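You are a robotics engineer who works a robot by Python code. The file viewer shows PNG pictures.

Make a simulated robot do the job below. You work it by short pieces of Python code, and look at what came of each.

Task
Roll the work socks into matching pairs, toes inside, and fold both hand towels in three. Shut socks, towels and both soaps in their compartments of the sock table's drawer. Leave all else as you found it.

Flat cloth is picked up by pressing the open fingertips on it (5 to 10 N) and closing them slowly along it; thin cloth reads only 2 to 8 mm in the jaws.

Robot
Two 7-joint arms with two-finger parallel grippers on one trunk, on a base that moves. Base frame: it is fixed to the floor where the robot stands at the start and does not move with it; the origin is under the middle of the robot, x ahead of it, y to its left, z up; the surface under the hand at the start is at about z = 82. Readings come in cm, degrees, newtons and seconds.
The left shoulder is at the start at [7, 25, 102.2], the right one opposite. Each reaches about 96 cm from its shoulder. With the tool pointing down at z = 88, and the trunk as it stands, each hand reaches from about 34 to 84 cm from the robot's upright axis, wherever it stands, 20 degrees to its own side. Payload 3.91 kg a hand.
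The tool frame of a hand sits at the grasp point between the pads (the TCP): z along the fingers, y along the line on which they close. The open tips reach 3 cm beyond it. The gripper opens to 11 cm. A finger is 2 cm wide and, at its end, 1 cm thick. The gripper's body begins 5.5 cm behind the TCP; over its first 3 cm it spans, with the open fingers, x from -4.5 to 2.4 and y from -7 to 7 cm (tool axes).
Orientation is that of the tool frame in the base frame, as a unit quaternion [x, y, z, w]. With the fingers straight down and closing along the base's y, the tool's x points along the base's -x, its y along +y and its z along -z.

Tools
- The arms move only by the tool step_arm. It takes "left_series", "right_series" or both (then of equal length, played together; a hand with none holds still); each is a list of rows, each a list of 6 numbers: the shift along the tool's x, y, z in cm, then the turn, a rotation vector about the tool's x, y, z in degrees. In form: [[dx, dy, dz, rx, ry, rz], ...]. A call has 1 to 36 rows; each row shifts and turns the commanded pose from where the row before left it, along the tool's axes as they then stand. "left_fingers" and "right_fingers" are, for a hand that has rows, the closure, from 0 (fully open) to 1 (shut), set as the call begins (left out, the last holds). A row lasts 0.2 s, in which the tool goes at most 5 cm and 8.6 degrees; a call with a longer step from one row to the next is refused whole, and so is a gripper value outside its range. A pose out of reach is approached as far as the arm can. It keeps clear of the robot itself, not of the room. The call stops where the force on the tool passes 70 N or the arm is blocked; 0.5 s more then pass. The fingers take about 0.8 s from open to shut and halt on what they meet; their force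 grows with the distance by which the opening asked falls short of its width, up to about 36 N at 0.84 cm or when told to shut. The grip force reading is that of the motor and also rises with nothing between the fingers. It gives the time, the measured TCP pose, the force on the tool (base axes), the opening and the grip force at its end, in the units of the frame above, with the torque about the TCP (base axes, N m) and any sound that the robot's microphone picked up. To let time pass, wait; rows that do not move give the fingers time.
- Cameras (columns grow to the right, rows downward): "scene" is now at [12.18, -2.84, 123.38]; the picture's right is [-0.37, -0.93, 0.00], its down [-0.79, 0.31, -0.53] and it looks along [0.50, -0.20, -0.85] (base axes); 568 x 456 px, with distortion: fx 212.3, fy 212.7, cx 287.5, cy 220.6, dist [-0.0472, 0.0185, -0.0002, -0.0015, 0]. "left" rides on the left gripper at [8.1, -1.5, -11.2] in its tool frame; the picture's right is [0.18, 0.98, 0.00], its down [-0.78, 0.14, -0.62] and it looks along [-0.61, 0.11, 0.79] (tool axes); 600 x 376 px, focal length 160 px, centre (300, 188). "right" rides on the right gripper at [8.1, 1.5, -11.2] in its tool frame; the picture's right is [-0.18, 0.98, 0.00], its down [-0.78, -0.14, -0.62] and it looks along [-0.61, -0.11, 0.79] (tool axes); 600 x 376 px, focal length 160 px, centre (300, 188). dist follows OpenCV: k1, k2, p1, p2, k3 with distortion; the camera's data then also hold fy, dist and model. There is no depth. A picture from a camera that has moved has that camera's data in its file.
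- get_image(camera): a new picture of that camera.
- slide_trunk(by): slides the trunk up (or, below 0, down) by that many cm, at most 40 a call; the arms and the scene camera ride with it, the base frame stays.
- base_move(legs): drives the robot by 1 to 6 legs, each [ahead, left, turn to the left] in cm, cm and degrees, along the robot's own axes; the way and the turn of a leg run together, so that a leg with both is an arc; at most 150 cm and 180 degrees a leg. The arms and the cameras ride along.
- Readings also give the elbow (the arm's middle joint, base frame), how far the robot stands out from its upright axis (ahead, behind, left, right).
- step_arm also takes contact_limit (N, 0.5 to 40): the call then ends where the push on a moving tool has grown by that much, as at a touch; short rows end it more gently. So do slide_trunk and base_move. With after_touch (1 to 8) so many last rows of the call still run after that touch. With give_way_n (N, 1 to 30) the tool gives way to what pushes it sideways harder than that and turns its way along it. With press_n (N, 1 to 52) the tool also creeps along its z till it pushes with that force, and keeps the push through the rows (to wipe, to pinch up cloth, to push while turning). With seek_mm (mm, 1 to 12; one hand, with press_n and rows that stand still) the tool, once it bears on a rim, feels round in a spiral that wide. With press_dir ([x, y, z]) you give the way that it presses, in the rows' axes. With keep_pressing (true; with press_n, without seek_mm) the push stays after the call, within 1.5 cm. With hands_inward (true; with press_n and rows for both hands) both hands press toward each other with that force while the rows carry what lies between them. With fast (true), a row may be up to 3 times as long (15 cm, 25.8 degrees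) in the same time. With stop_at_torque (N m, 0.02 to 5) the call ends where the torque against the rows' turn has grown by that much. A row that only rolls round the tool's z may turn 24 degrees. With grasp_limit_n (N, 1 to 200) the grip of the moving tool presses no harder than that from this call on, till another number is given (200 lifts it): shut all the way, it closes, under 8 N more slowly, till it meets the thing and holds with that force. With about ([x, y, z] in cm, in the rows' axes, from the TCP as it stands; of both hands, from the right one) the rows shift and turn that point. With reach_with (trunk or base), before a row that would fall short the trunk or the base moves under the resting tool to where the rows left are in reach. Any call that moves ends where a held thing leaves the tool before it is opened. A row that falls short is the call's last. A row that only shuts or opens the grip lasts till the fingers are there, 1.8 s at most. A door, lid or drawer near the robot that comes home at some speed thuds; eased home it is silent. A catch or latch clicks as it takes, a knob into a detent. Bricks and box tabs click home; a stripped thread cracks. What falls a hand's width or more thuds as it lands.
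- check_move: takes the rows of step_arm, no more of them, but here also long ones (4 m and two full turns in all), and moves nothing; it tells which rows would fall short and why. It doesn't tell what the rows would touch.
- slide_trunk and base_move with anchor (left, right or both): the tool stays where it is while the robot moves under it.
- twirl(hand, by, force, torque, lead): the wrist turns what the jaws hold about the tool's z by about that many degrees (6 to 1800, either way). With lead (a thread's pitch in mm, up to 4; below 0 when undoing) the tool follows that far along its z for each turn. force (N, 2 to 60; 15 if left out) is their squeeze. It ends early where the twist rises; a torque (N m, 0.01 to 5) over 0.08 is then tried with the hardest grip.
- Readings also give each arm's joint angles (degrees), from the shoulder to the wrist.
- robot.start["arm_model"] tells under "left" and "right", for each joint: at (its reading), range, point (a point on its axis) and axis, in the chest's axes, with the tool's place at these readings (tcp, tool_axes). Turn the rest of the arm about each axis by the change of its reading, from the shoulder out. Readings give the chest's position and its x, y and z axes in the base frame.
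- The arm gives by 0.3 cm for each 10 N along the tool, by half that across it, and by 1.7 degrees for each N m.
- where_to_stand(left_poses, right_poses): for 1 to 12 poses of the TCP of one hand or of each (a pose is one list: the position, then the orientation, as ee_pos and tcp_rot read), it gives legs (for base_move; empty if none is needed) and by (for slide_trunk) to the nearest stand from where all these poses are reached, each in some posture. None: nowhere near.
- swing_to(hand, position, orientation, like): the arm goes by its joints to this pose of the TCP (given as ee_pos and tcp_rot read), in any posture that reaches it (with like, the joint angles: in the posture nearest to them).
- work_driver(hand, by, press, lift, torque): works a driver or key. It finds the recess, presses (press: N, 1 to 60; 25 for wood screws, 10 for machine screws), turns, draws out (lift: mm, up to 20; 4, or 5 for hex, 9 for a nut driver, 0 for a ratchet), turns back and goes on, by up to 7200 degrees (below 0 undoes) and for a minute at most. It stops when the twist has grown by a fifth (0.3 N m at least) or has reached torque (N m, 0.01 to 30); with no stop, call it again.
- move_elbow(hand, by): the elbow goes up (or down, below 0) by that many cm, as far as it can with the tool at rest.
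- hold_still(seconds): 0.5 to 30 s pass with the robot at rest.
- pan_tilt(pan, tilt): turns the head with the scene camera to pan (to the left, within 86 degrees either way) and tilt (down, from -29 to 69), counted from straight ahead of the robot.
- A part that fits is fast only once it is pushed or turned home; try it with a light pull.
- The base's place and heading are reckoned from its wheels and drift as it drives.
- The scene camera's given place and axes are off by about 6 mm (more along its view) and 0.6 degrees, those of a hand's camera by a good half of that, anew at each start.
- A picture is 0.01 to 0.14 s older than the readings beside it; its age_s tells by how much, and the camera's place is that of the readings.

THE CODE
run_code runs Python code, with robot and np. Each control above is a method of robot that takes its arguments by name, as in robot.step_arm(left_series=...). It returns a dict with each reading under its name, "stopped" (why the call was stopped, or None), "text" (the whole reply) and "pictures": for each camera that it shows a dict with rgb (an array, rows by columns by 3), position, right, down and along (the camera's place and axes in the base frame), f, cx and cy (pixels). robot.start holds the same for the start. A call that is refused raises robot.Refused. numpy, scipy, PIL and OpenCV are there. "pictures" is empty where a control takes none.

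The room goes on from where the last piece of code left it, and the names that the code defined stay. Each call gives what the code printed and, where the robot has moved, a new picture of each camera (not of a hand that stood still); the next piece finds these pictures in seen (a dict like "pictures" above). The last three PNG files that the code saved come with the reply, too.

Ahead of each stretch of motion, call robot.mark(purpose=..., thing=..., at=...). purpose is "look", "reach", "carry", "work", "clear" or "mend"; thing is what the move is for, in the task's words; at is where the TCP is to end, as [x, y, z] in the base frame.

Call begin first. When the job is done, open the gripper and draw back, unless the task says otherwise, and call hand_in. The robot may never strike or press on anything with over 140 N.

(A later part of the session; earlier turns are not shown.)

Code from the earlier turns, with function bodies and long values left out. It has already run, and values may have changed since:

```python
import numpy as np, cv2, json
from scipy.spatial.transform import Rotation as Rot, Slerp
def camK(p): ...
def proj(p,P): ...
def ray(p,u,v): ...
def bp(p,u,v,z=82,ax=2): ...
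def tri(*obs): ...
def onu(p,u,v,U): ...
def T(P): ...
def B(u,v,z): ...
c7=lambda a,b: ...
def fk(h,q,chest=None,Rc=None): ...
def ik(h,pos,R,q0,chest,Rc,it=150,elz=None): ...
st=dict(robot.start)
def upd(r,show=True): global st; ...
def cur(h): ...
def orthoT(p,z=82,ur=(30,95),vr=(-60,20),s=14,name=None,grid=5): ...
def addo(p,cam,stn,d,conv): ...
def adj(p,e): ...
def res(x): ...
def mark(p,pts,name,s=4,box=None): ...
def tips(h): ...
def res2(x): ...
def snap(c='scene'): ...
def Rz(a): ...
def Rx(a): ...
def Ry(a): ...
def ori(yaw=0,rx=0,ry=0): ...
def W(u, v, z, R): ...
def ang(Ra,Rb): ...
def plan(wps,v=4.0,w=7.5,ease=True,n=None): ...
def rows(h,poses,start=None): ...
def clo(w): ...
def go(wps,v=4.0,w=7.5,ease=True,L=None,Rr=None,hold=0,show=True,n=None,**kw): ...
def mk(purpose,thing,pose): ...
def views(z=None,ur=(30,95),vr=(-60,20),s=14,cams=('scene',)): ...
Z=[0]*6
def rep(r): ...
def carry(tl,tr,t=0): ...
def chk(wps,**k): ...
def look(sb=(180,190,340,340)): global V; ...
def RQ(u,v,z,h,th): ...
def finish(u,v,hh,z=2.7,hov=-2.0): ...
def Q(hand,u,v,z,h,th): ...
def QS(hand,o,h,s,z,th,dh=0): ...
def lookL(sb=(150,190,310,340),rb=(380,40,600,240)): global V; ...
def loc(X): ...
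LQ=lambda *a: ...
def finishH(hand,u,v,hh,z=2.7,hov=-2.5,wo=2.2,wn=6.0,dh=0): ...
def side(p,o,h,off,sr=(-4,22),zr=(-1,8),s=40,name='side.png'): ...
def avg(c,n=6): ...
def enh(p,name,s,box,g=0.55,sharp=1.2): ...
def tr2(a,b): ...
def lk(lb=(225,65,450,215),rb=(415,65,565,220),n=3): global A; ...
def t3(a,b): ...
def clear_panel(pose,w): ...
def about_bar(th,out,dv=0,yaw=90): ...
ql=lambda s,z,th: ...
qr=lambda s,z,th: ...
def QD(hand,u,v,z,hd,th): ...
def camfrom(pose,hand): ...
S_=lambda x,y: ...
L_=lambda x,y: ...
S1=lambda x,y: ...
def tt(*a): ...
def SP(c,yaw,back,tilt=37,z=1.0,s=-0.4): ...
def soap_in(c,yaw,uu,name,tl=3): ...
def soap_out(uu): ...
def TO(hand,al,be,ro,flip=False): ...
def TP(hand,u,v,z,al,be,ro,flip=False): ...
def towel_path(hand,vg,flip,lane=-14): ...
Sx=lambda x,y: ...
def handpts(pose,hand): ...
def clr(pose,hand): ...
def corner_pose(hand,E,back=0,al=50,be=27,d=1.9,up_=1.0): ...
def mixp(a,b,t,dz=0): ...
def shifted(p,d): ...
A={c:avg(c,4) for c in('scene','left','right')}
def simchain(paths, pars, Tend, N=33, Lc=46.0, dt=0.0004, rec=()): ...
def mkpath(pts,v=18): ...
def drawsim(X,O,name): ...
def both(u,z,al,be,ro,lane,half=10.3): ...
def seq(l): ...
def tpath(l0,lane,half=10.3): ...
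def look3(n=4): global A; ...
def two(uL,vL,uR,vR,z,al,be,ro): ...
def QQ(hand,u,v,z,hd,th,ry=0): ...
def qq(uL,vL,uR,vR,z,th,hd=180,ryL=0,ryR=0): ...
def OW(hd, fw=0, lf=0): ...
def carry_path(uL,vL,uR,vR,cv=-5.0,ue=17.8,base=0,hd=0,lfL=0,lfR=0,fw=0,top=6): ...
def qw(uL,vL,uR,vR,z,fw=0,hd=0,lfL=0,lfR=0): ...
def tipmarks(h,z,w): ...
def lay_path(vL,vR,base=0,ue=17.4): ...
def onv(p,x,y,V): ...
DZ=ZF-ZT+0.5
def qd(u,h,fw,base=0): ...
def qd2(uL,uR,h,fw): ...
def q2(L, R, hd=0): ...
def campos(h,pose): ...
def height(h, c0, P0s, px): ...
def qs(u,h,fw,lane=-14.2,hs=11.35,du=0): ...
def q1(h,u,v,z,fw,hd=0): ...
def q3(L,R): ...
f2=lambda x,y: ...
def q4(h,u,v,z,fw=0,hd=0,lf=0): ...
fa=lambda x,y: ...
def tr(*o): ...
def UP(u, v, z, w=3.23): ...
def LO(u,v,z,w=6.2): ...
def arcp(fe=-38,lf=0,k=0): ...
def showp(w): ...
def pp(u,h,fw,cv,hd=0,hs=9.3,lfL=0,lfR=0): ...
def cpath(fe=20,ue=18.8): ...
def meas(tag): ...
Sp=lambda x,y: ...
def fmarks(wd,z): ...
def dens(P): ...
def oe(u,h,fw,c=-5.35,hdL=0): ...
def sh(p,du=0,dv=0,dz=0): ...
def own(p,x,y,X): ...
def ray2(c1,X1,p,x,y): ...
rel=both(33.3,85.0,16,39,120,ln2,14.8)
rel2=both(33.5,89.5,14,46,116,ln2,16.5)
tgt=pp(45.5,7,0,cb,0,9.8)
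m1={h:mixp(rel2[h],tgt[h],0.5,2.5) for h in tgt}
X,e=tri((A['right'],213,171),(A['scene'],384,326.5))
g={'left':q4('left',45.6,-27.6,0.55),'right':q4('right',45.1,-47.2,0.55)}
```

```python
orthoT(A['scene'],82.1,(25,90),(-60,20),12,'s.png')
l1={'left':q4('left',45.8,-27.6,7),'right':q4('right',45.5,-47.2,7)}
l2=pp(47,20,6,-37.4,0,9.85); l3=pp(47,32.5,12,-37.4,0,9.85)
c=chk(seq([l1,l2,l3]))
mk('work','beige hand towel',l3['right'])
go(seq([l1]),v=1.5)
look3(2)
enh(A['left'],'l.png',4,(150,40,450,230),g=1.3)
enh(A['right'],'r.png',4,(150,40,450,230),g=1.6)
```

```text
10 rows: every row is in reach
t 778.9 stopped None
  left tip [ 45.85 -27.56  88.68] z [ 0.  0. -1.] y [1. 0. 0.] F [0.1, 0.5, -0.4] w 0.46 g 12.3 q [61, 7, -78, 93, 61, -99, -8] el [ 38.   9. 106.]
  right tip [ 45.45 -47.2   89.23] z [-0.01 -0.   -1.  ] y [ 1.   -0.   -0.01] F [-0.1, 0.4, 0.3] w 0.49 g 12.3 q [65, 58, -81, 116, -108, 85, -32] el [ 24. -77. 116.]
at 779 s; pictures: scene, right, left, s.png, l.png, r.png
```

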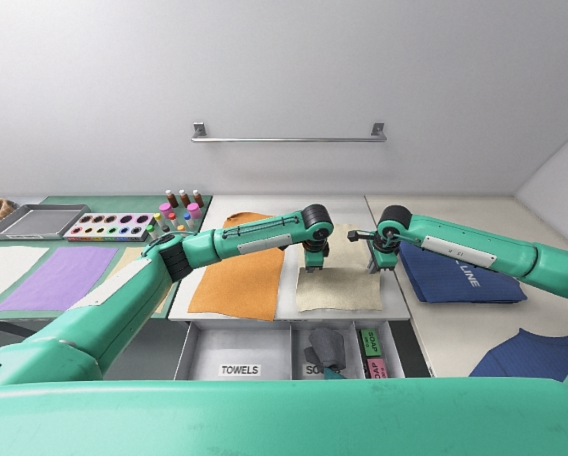

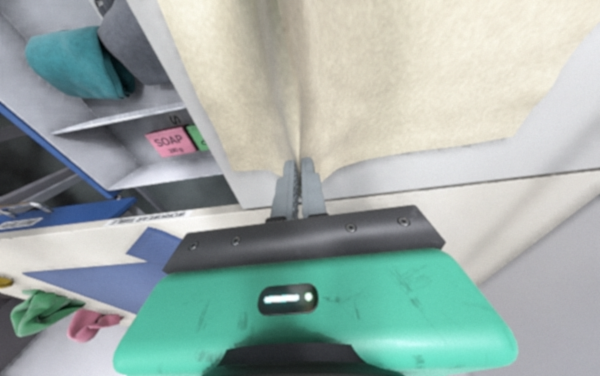

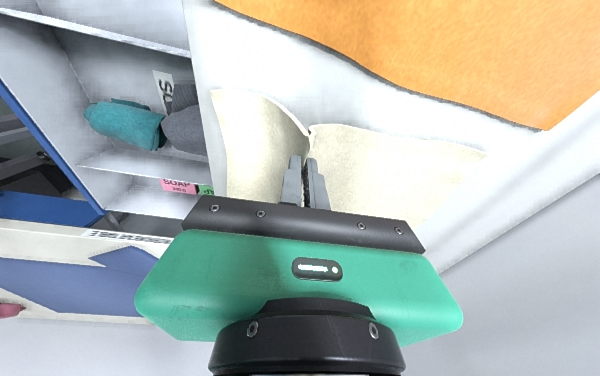

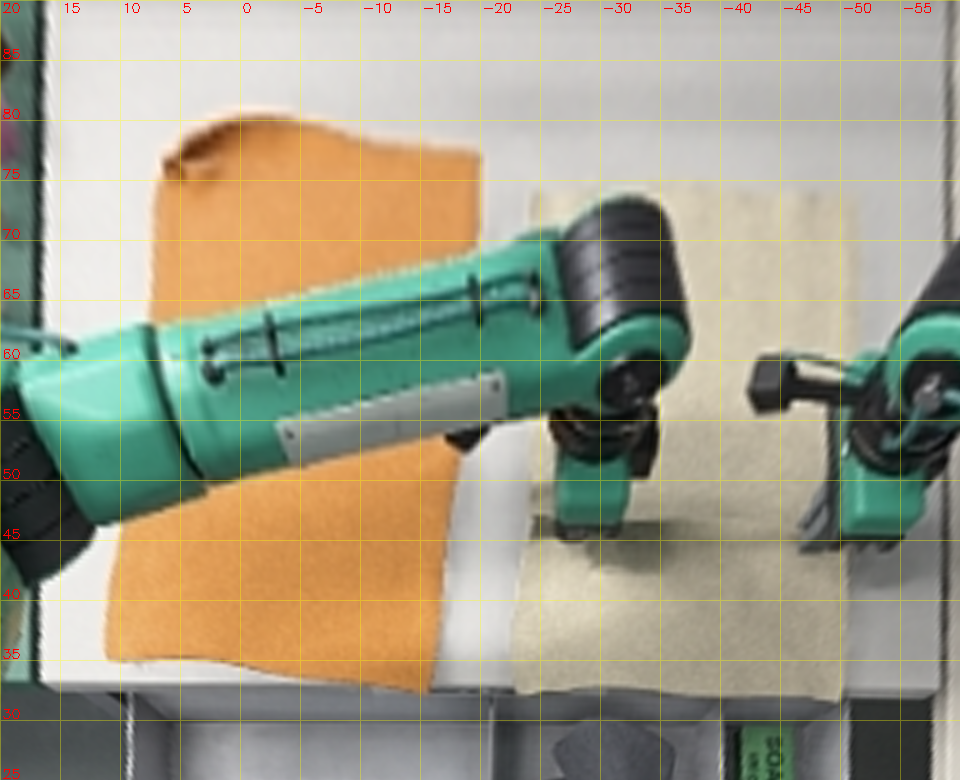

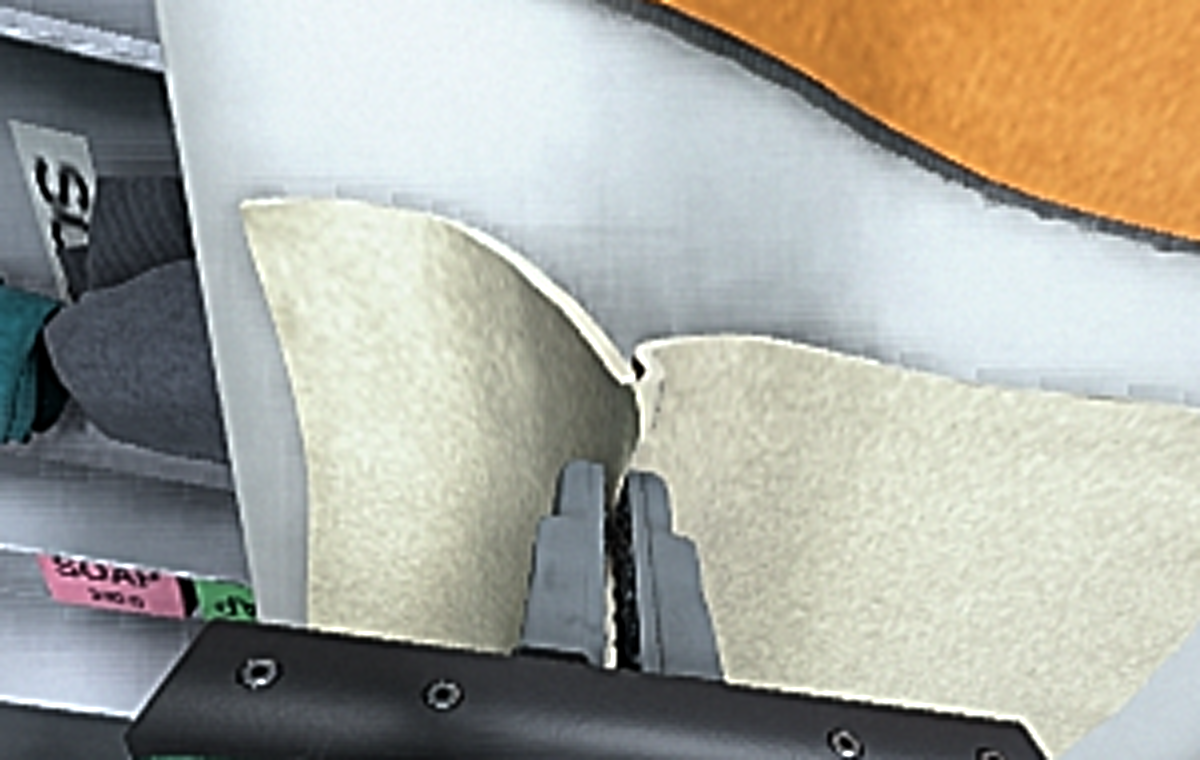

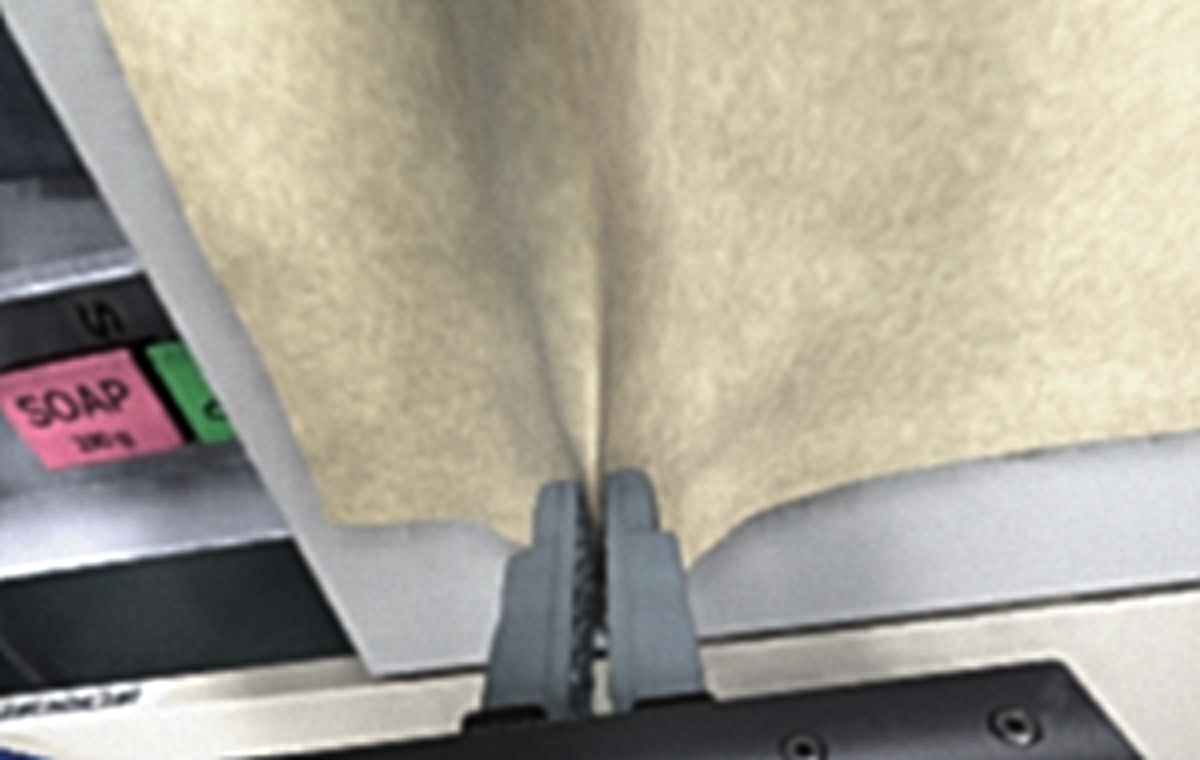

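```python
go(seq([l2,l3]),v=2.5,hold=3)
look3(3)
enh(A['scene'],'s.png',4,(250,130,480,330),g=1.0)
enh(A['left'],'l.png',4,(190,40,450,230),g=1.2)
print(robot.where_to_stand(left_poses=[list(q[0])+list(Rot.from_matrix(q[1]).as_quat()) for q in [q4('left',16,5,18),q4('left',48,7,0.3),q4('left',16,5,DZ+3)]],right_poses=[list(q[0])+list(Rot.from_matrix(q[1]).as_quat()) for q in [q4('right',16,-15,18),q4('right',48,-13,0.3),q4('right',16,-15,DZ+3)]]))
print(st['text'])
```

```text
t 782.2 stopped None
  left tip [ 46.95 -27.67 114.47] z [ 0.21  0.   -0.98] y [ 0.98 -0.01  0.21] F [-0.1, 0.6, -0.8] w 0.46 g 12.2 q [98, 8, -82, 100, 87, -98, 2] el [ 43.   9. 131.]
  right tip [ 46.87 -47.2  114.99] z [ 0.21 -0.01 -0.98] y [0.98 0.   0.21] F [-0.5, 0.1, 0.0] w 0.47 g 11.5 q [88, 60, -68, 123, -91, 102, -29] el [ 25. -78. 125.]
{'stopped': None, 'text': 'legs: [[-7.5, 0.0, 0.0], [0.0, 0.0, 15.0]]\nby: -10.0', 'legs': [[-7.5, 0.0, 0.0], [0.0, 0.0, 15.0]], 'by': -10.0, 'pictures': {}}
t: 782.2
left_ee_pos: [48.6, -23.46, 117.4]
left_tcp_rot: [0.673, 0.732, 0.079, 0.069]
left_ft_force: [-0.1, 0.6, -0.8]
left_mean force: [-0.28, 0.64, -0.82]
left_torque: [-0.13, 0.01, -0.04]
left_width: 0.46
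left_gripper_force: 12.2
left_joint angles: [98.3, 7.5, -82.3, 100.5, 87.3, -98.0, 2.3]
left_elbow: [41.6, 12.89, 131.32]
right_ee_pos: [50.24, -42.89, 117.92]
right_tcp_rot: [0.671, 0.734, 0.077, 0.074]
right_ft_force: [-0.5, 0.1, 0.0]
right_mean force: [-0.58, 0.25, 0.15]
right_torque: [-0.01, -0.02, 0.0]
right_width: 0.47
right_gripper_force: 11.5
right_joint angles: [87.5, 59.8, -67.5, 122.8, -91.4, 102.3, -28.9]
right_elbow: [31.4, -75.19, 125.11]
left joints allow a turn about the tool's z of: [170.0, -170.0]
right joints allow a turn about the tool's z of: [200.0, -140.0]
trunk travel left (down, up): [-68.7, 25.3]
robot x, y, heading: [-2.5, -19.42, 5.2]
stands out: [55.0, 29.0, 34.0, 67.0]
chest position: [-1.77, -19.39, 125.25]
chest axes: [[0.9962, 0.0865, -0.0038], [-0.0865, 0.9962, 0.0015], [0.0039, -0.0011, 1.0]]
head pan, tilt: [0.0, 44.9]
at 784 s; pictures: scene, right, left, s.png, l.png
```

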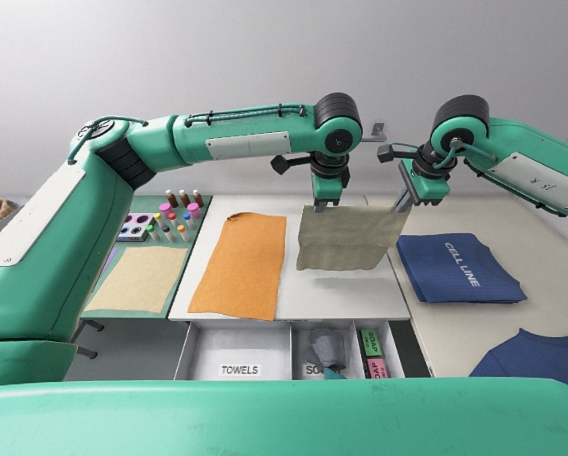

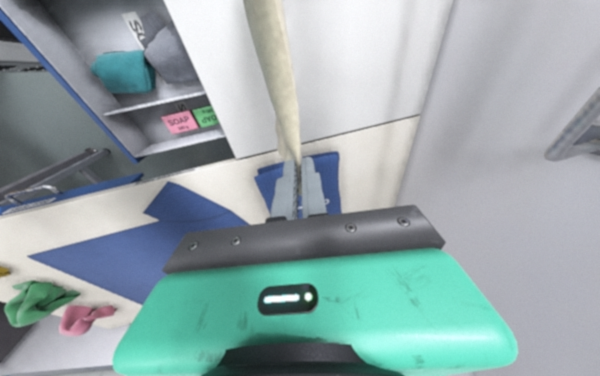

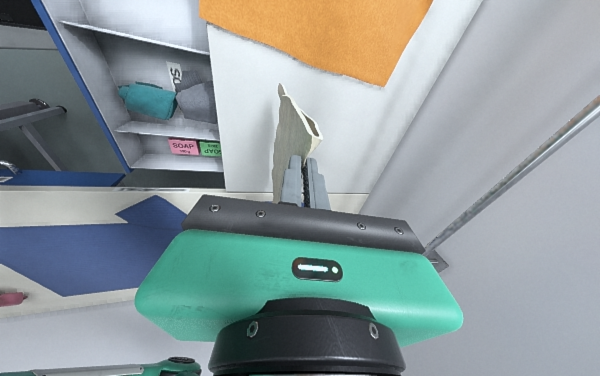

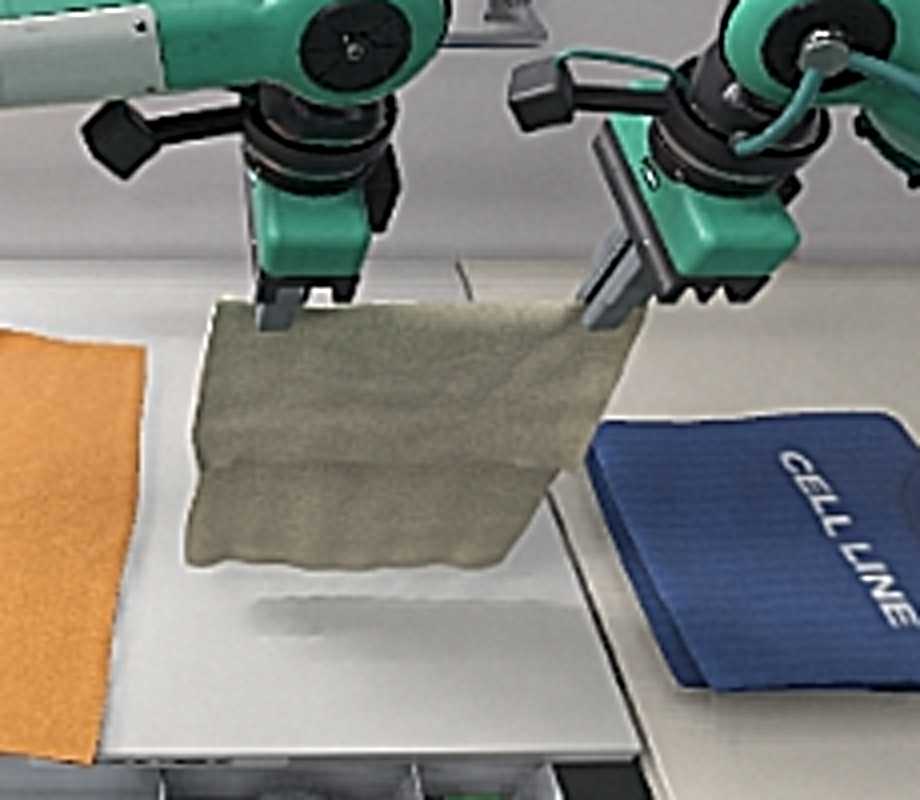

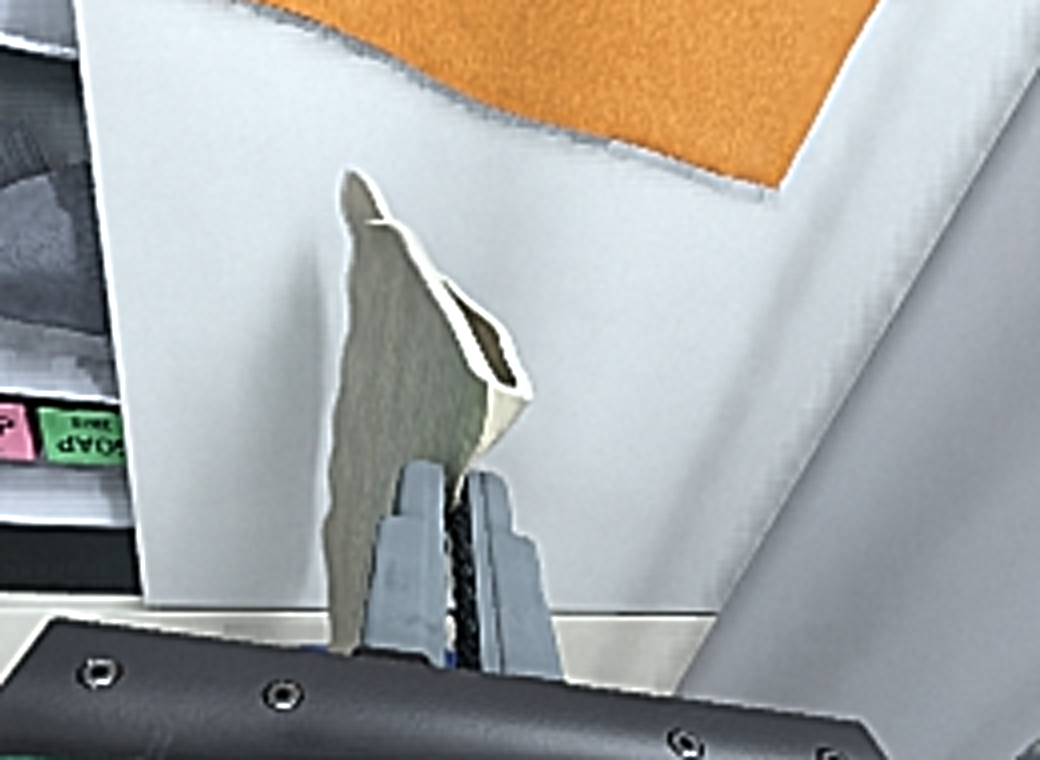

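```python
A_before=A['scene']
mk('carry','beige hand towel',pp(27.6,32.5,12,-25.4,0,9.85)['right'])
r=upd(robot.base_move(legs=[[-19.3,12,0]]))
print(r['text'][-420:])
look3(3)
o1=orthoT(A_before,82.0,(28,90),(-60,22),12,'l.png')
o2=orthoT(A['scene'],82.0,(28,90),(-60,22),12,'r.png')
orthoT(A['scene'],77.6,(0,40),(-60,22),12,'s.png')
```

```text
t 786.2 stopped None
  left tip [ 28.25 -15.97 114.45] z [ 0.21  0.   -0.98] y [ 0.98 -0.01  0.21] F [-0.1, 1.1, -0.7] w 0.46 g 11.7 q [98, 8, -82, 100, 87, -98, 2] el [ 24.  21. 131.]
  right tip [ 28.17 -35.53 114.94] z [ 0.21 -0.01 -0.98] y [0.98 0.   0.21] F [-0.5, 0.5, 0.1] w 0.47 g 11.1 q [88, 60, -68, 123, -91, 102, -29] el [  6. -66. 125.]
th: 0.47
right_gripper_force: 11.1
right_joint angles: [87.5, 59.8, -67.5, 122.7, -91.4, 102.2, -28.9]
right_elbow: [11.69, -65.2, 125.11]
trunk travel left (down, up): [-68.8, 25.2]
robot x, y, heading: [-22.15, -9.02, 4.9]
stands out: [55.0, 29.0, 34.0, 67.0]
chest position: [-21.46, -9.34, 125.23]
chest axes: [[0.9964, 0.0853, -0.0041], [-0.0853, 0.9964, 0.0015], [0.0042, -0.0011, 1.0]]
head pan, tilt: [0.0, 44.9]
at 787 s; pictures: scene, right, left, l.png, r.png, s.png
```

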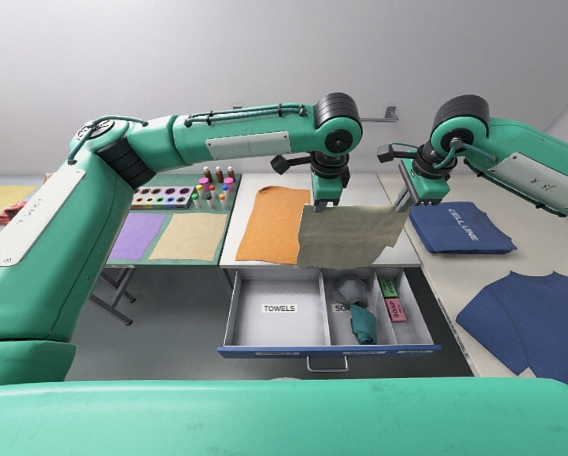

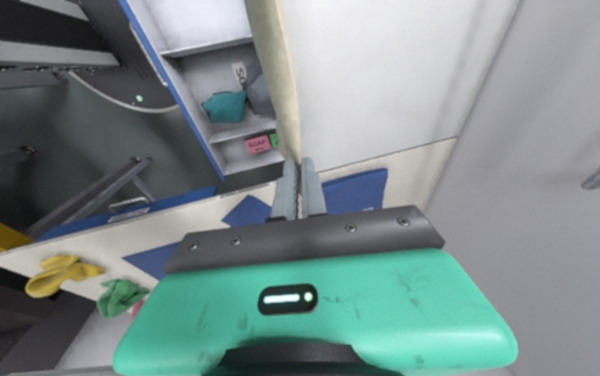

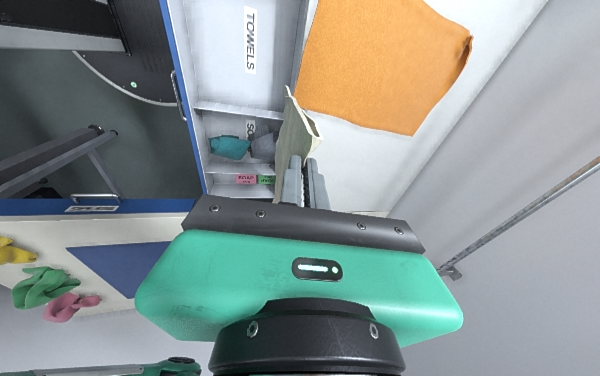

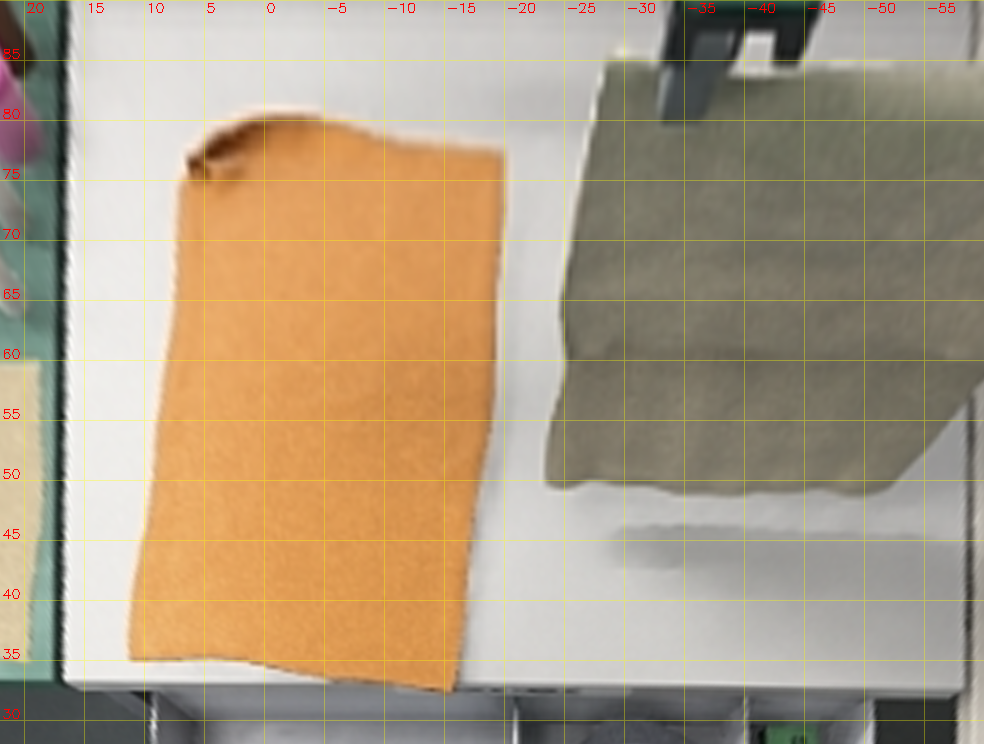

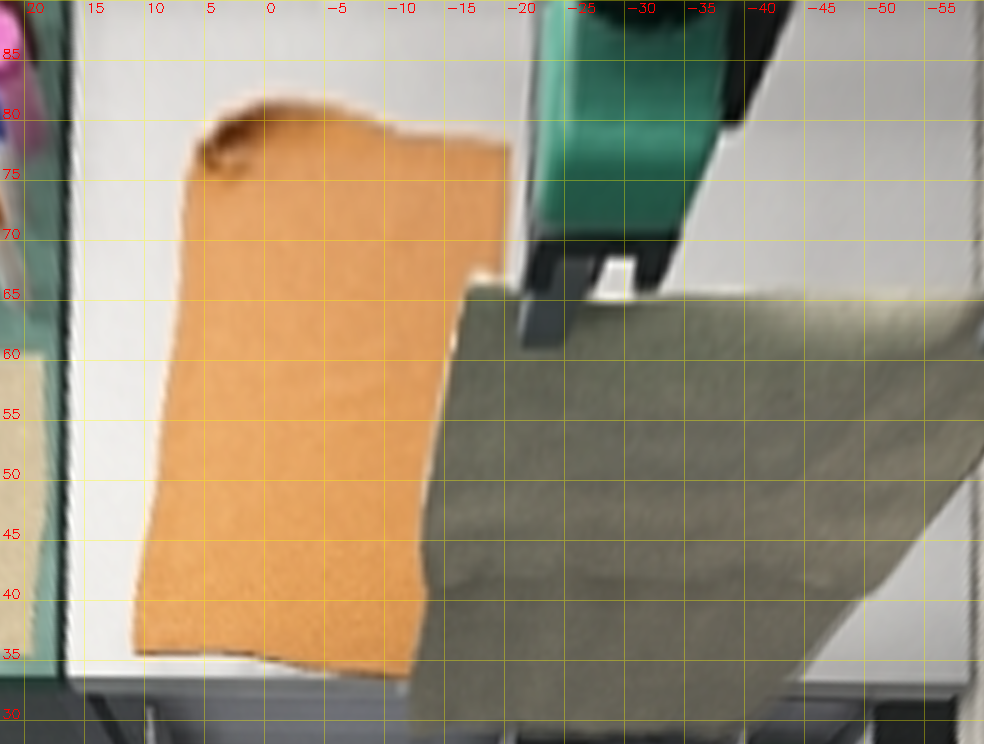

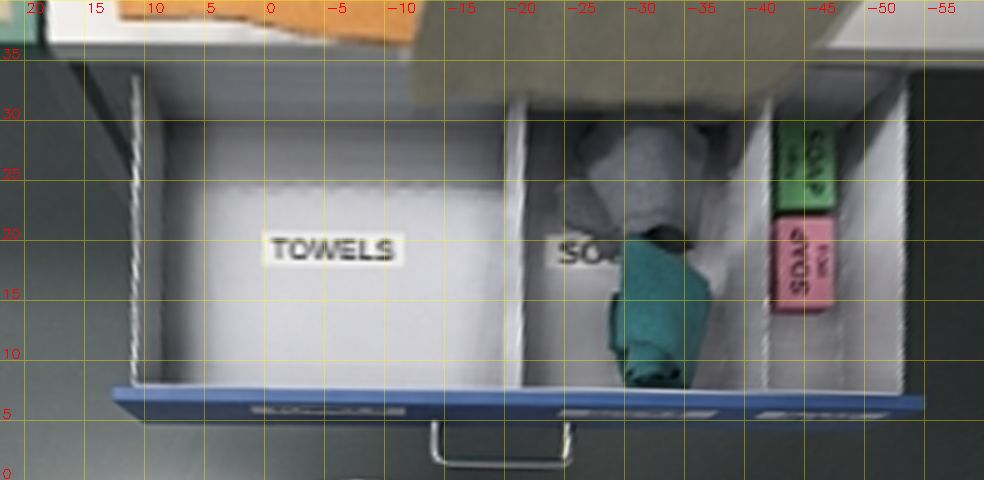

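```python
cv=-5.2
def lay(u,y,fw,hd=0,hs=9.8,c=None): return pp(u,DZ+y,fw,cv if c is None else c,hd,hs)
t1=lay(20,42.5,4,c=-13); t2=lay(15.3,38,-4)
ph1=[lay(15.3,32,-5),lay(17.2,28.6,-5),lay(23.8,22,-4),lay(30.3,15.5,0)]
ph2=[lay(29.2,13.1,4),lay(25.6,9.6,10),lay(22.1,6.1,15),lay(19.2,3.1,18)]
c=chk(seq([t1,t2]+ph1+ph2))
if 'every row' in c['text']:
    mk('carry','beige hand towel',t2['right'])
    go(seq([t1,t2]),v=2.0,hold=5)
    look3(3)
    enh(A['scene'],'s.png',4,(180,180,400,380),g=1.0)
    enh(A['left'],'l.png',4,(190,20,450,230),g=1.0)
```

```text
21 rows: every row is in reach
t 793.7 stopped None
  left tip [ 15.29   4.69 108.06] z [-0.07  0.   -1.  ] y [ 1.   -0.   -0.07] F [-0.2, 0.0, -0.4] w 0.44 g 11.7 q [89, 39, -79, 132, 100, -98, 4] el [ 17.  41. 125.]
  right tip [ 15.33 -15.   108.51] z [-0.07 -0.   -1.  ] y [ 1.   -0.   -0.07] F [-0.3, 1.0, 0.4] w 0.46 g 10.9 q [91, 32, -81, 129, -80, 96, 8] el [ 19. -52. 126.]
at 794 s; pictures: scene, right, left, s.png, l.png
```

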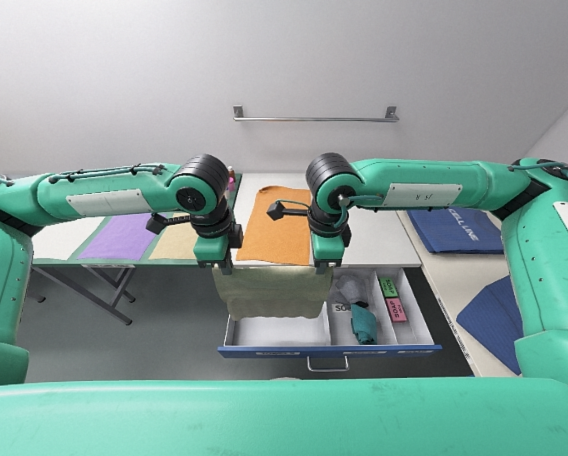

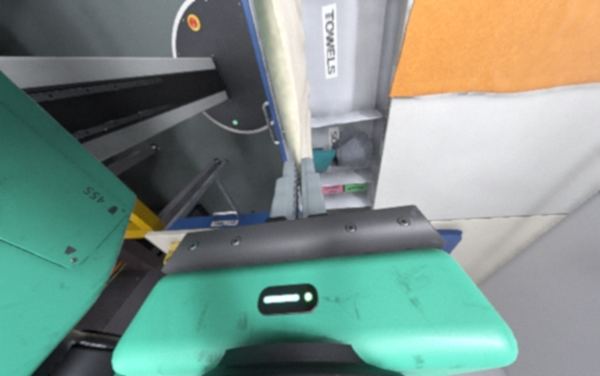

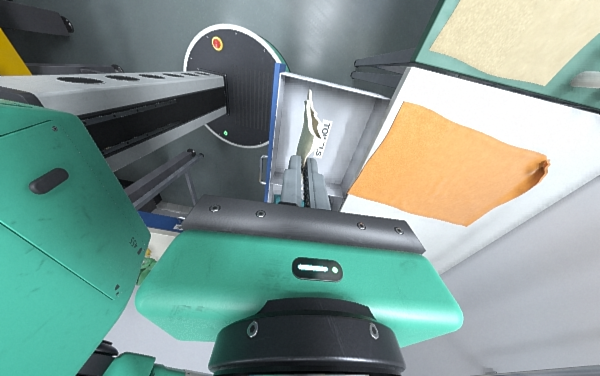

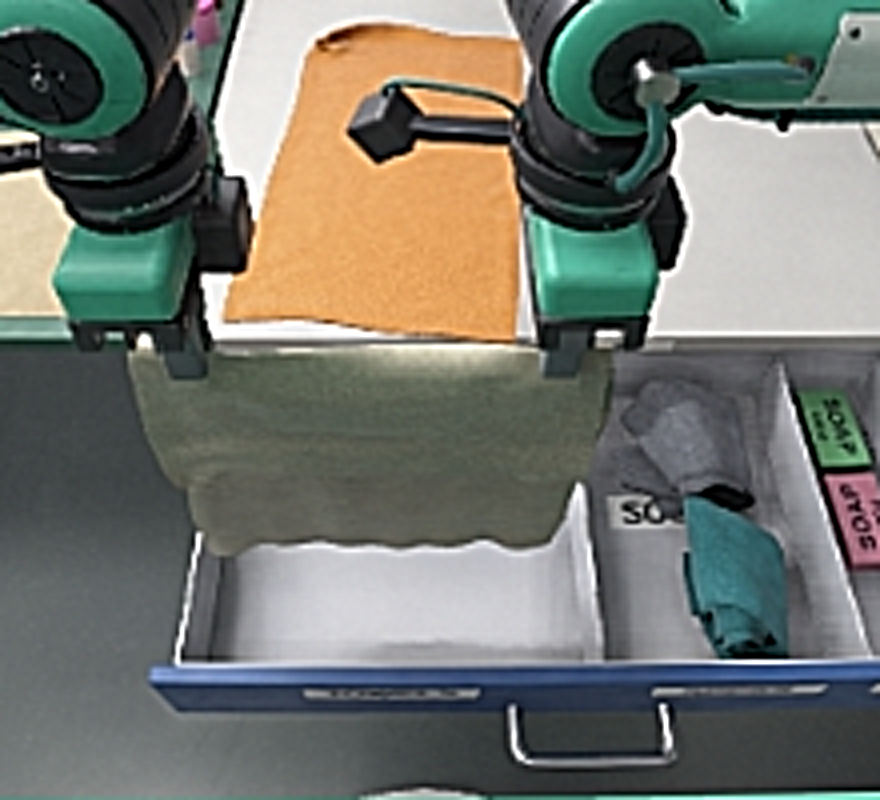

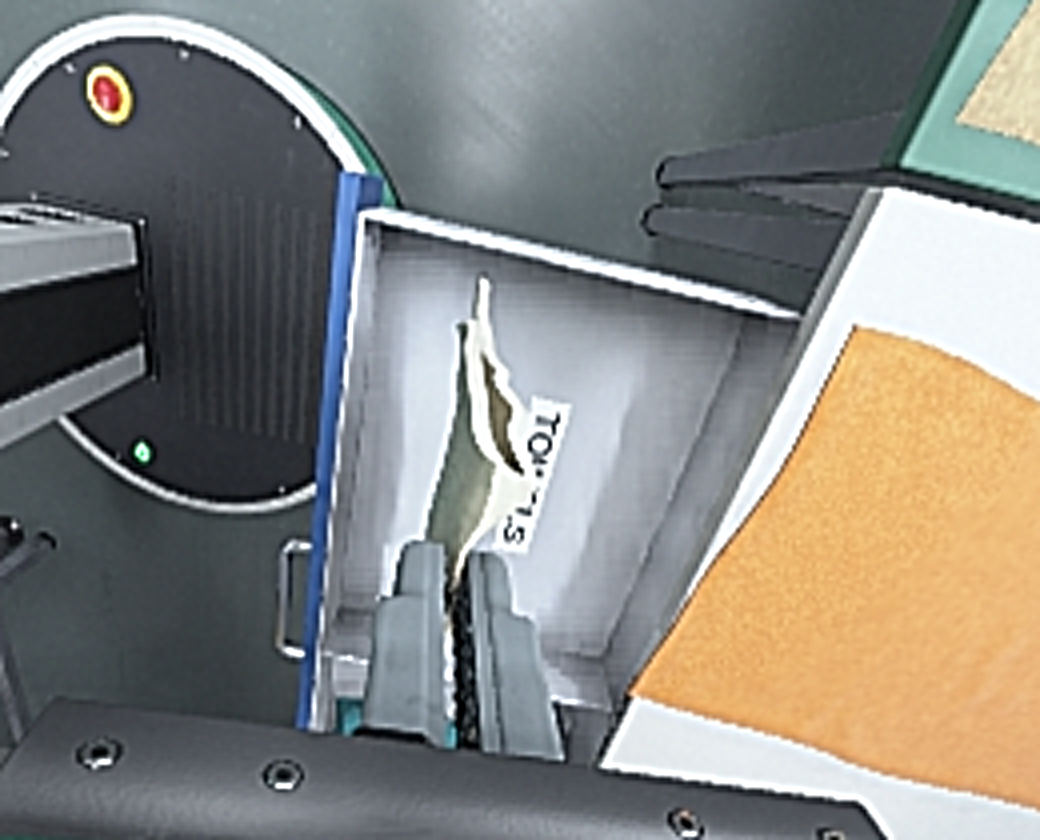

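```python
X,e=tri((A['left'],190+484/4-.5,20+276/4-.5),(A['scene'],180+212/4-.5,180+554/4-.5)); print(T(X).round(1),e)
for x,y in [(212,554),(350,544),(420,547),(548,546),(185,490),(590,465)]:
    print([T(onu(A['scene'],180+x/4-.5,180+y/4-.5,u)).round(1).tolist() for u in (14.5,15.3,16)])
for x,y in [(178,662),(199,535),(603,660),(583,490)]:
    print(T(bp(A['scene'],180+x/4-.5,180+y/4-.5,77.6)).round(1))
```

```text
[15.   8.8 80.5] [0.01, 0.01]
[[14.5, 8.5, 81.9], [15.3, 9.0, 79.6], [16.0, 9.5, 77.7]]
[[14.5, -2.2, 83.8], [15.3, -2.0, 81.6], [16.0, -1.9, 79.7]]
[[14.5, -7.5, 83.0], [15.3, -7.4, 80.8], [16.0, -7.4, 78.8]]
[[14.5, -17.2, 82.8], [15.3, -17.5, 80.6], [16.0, -17.8, 78.6]]
[[14.5, 8.1, 93.6], [15.3, 8.6, 91.8], [16.0, 9.1, 90.1]]
[[14.5, -18.4, 96.8], [15.3, -18.8, 95.1], [16.0, -19.1, 93.5]]
[ 8.1 10.8 77.6]
[17.6 10.8 77.6]
[  7.8 -21.2  77.6]
[ 21.  -21.4  77.6]
at 794 s; pictures: none, as the robot has not moved
```

```python
cv=-5.5
ph1=[lay(15.3,31.5,-5),lay(17.2,28.2,-5),lay(23.6,21.8,-4),lay(30.2,15.2,0)]
mk('work','beige hand towel',lay(19.2,3.1,18)['right'])
go(seq(ph1),v=1.6)
look3(3)
enh(A['scene'],'s.png',6,(210,230,360,370),g=1.0)
enh(A['left'],'l.png',5,(190,40,400,220),g=1.0)
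enh(A['right'],'r.png',4,(150,0,420,220),g=1.0)
```

```text
t 798.8 stopped None
  left tip [30.21  4.23 85.3 ] z [-0.  0. -1.] y [ 1. -0. -0.] F [-0.3, 0.7, -0.1] w 0.46 g 12.2 q [72, 34, -94, 104, 71, -81, -18] el [ 17.  38. 114.]
  right tip [ 30.15 -15.24  85.7 ] z [-0.01 -0.   -1.  ] y [ 1.    0.   -0.01] F [-0.3, 0.3, 0.5] w 0.46 g 10.7 q [74, 29, -96, 102, -107, 80, -15] el [ 19. -50. 115.]
at 799 s; pictures: scene, right, left, s.png, l.png, r.png
```

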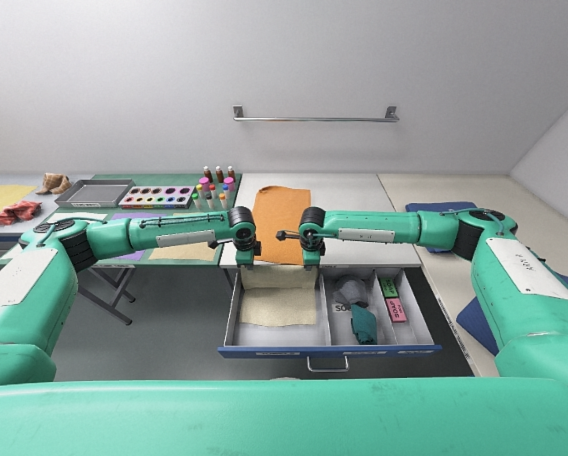

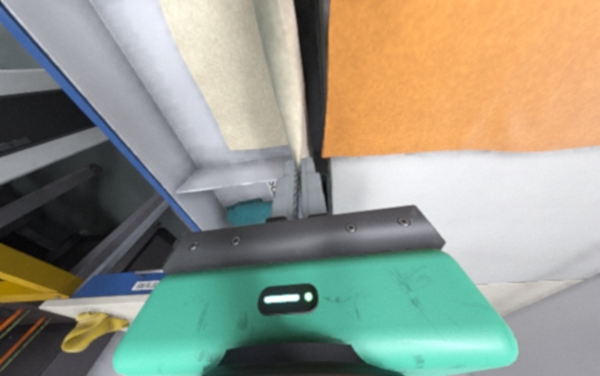

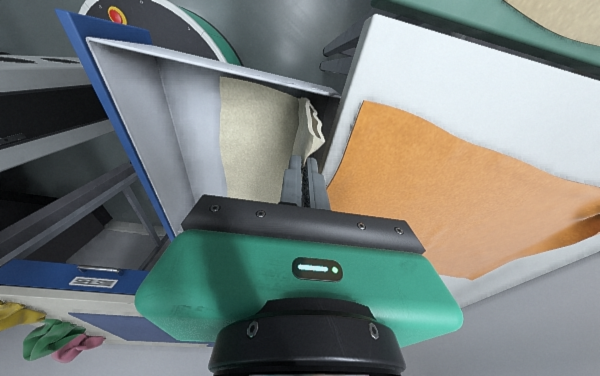

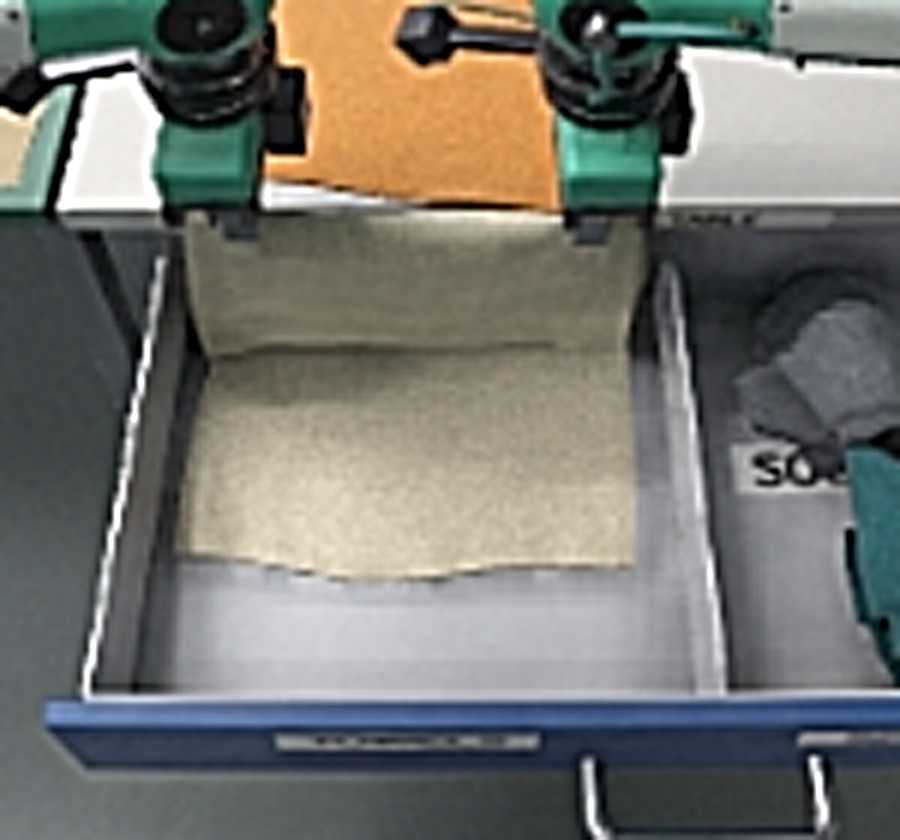

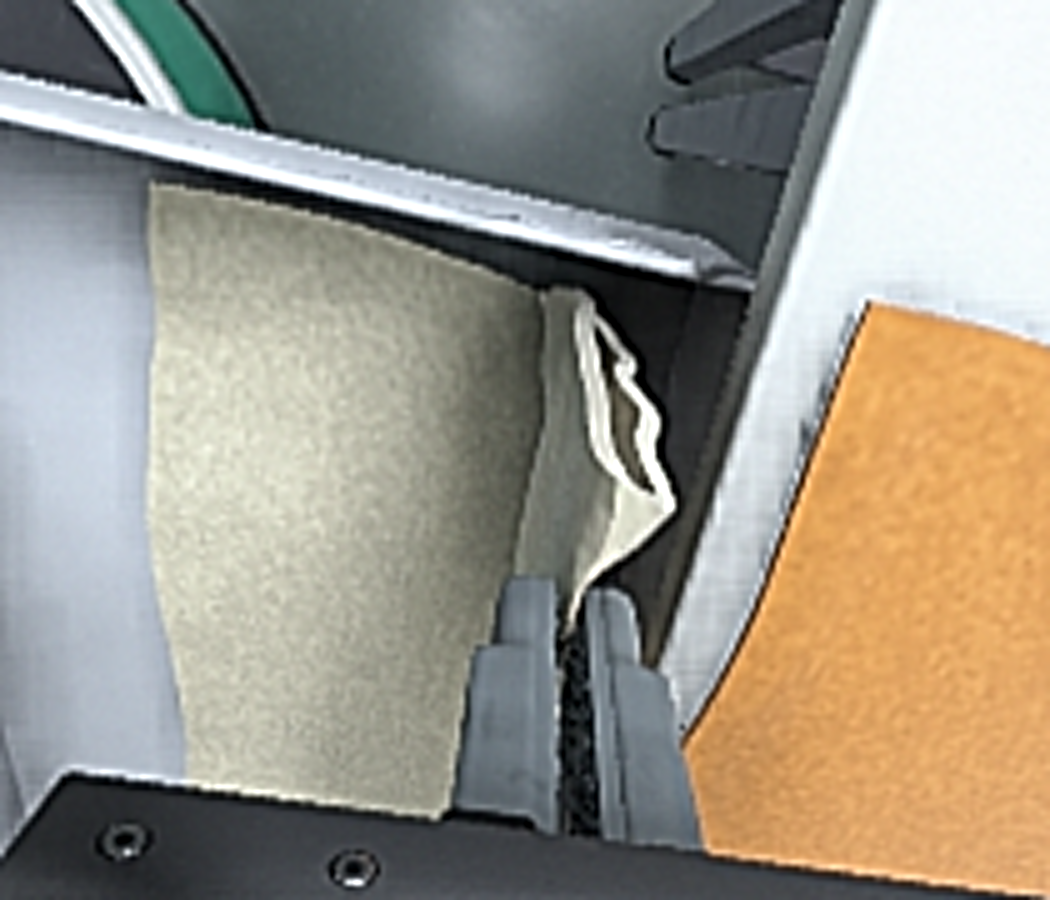

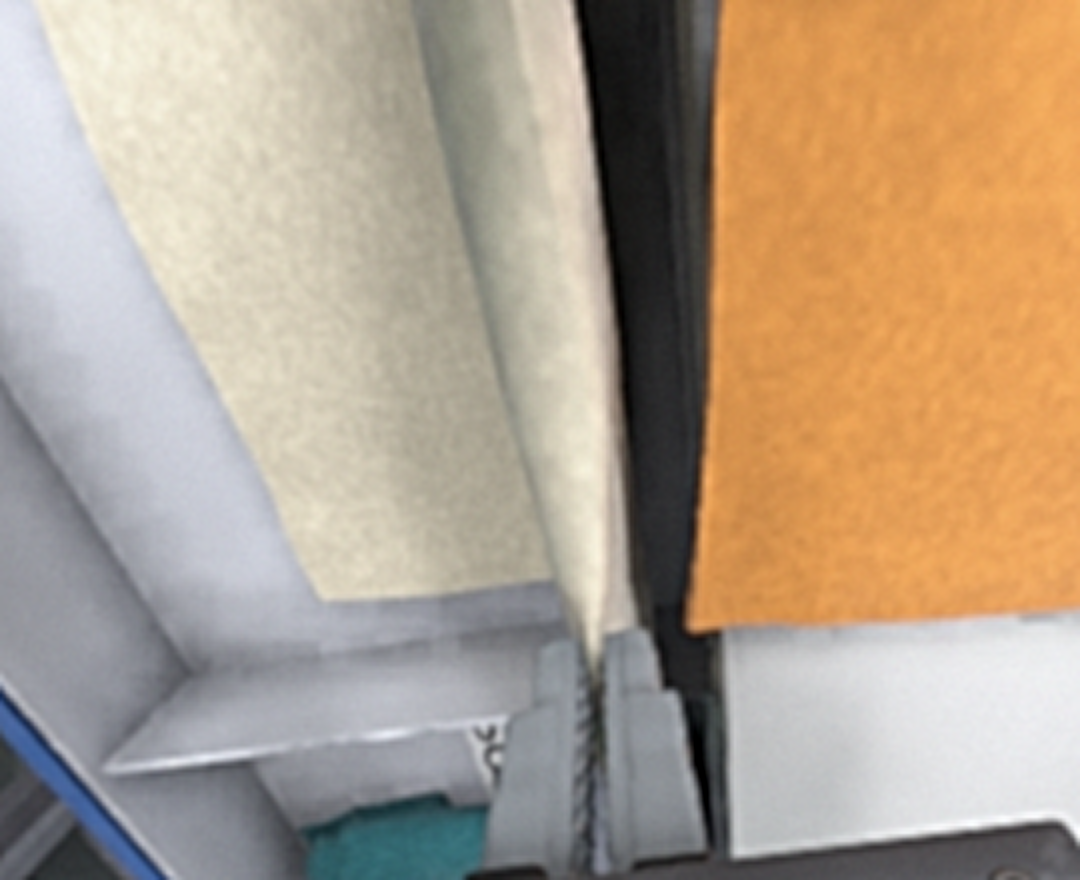

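```python
for x,y in [(177,553),(280,566),(380,578),(520,566),(636,567)]:
    print('S',T(bp(A['scene'],210+x/6-.5,230+y/6-.5,70.1)).round(1))
for x,y in [(150,185),(155,350),(150,520),(185,760)]:
    print('L',T(bp(A['left'],190+x/5-.5,40+y/5-.5,70.1)).round(1))
for x,y in [(40,0),(200,360),(320,598)]:
    print('R',T(bp(A['right'],150+x/4-.5,y/4-.5,70.1)).round(1))
X,e=tri((A['left'],190+545/5-.5,40+292/5-.5),(A['scene'],210+208/6-.5,230+358/6-.5)); print('I corner',T(X).round(1),e)
X,e=tri((A['right'],150+440/4-.5,130/4-.5),(A['scene'],210+430/6-.5,230+347/6-.5)); print('I mid',T(X).round(1),e)
```

```text
S [17.4  8.8 70.1]
S [16.7  2.6 70.1]
S [15.9 -3.3 70.1]
S [ 16.5 -11.5  70.1]
S [ 16.3 -18.4  70.1]
L [17.   8.6 70.1]
L [16.6  3.8 70.1]
L [15.7 -2.4 70.1]
L [ 15.8 -14.4  70.1]
R [15.6  1.8 70.1]
R [15.3 -7.7 70.1]
R [ 15.5 -17.8  70.1]
I corner [29.2  8.2 71.4] [0.08, 0.08]
I mid [27.6 -5.1 76.4] [1.12, 1.12]
at 799 s; pictures: none, as the robot has not moved
```

```python
ph2=[lay(29.0,13.2,4),lay(25.4,9.7,10),lay(21.9,6.1,15),lay(18.9,2.9,18)]
go(seq(ph2),v=1.4)
look3(3)
enh(A['scene'],'s.png',6,(210,230,360,370),g=1.0)
enh(A['left'],'l.png',4,(190,20,480,220),g=0.9)
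enh(A['right'],'r.png',3,(150,0,520,240),g=1.0)
```

```text
t 802.8 stopped None
  left tip [18.89  4.3  72.93] z [ 0.31  0.   -0.95] y [0.95 0.   0.31] F [-0.1, 0.8, -0.4] w 0.44 g 11.7 q [55, 36, -106, 117, 27, -76, 8] el [ 12.  39. 106.]
  right tip [ 18.93 -15.16  73.4 ] z [ 0.31  0.01 -0.95] y [ 0.95 -0.    0.31] F [-0.1, 0.2, 0.7] w 0.46 g 10.9 q [59, 29, -110, 115, -150, 76, 12] el [ 14. -50. 106.]
at 803 s; pictures: scene, right, left, s.png, l.png, r.png
```

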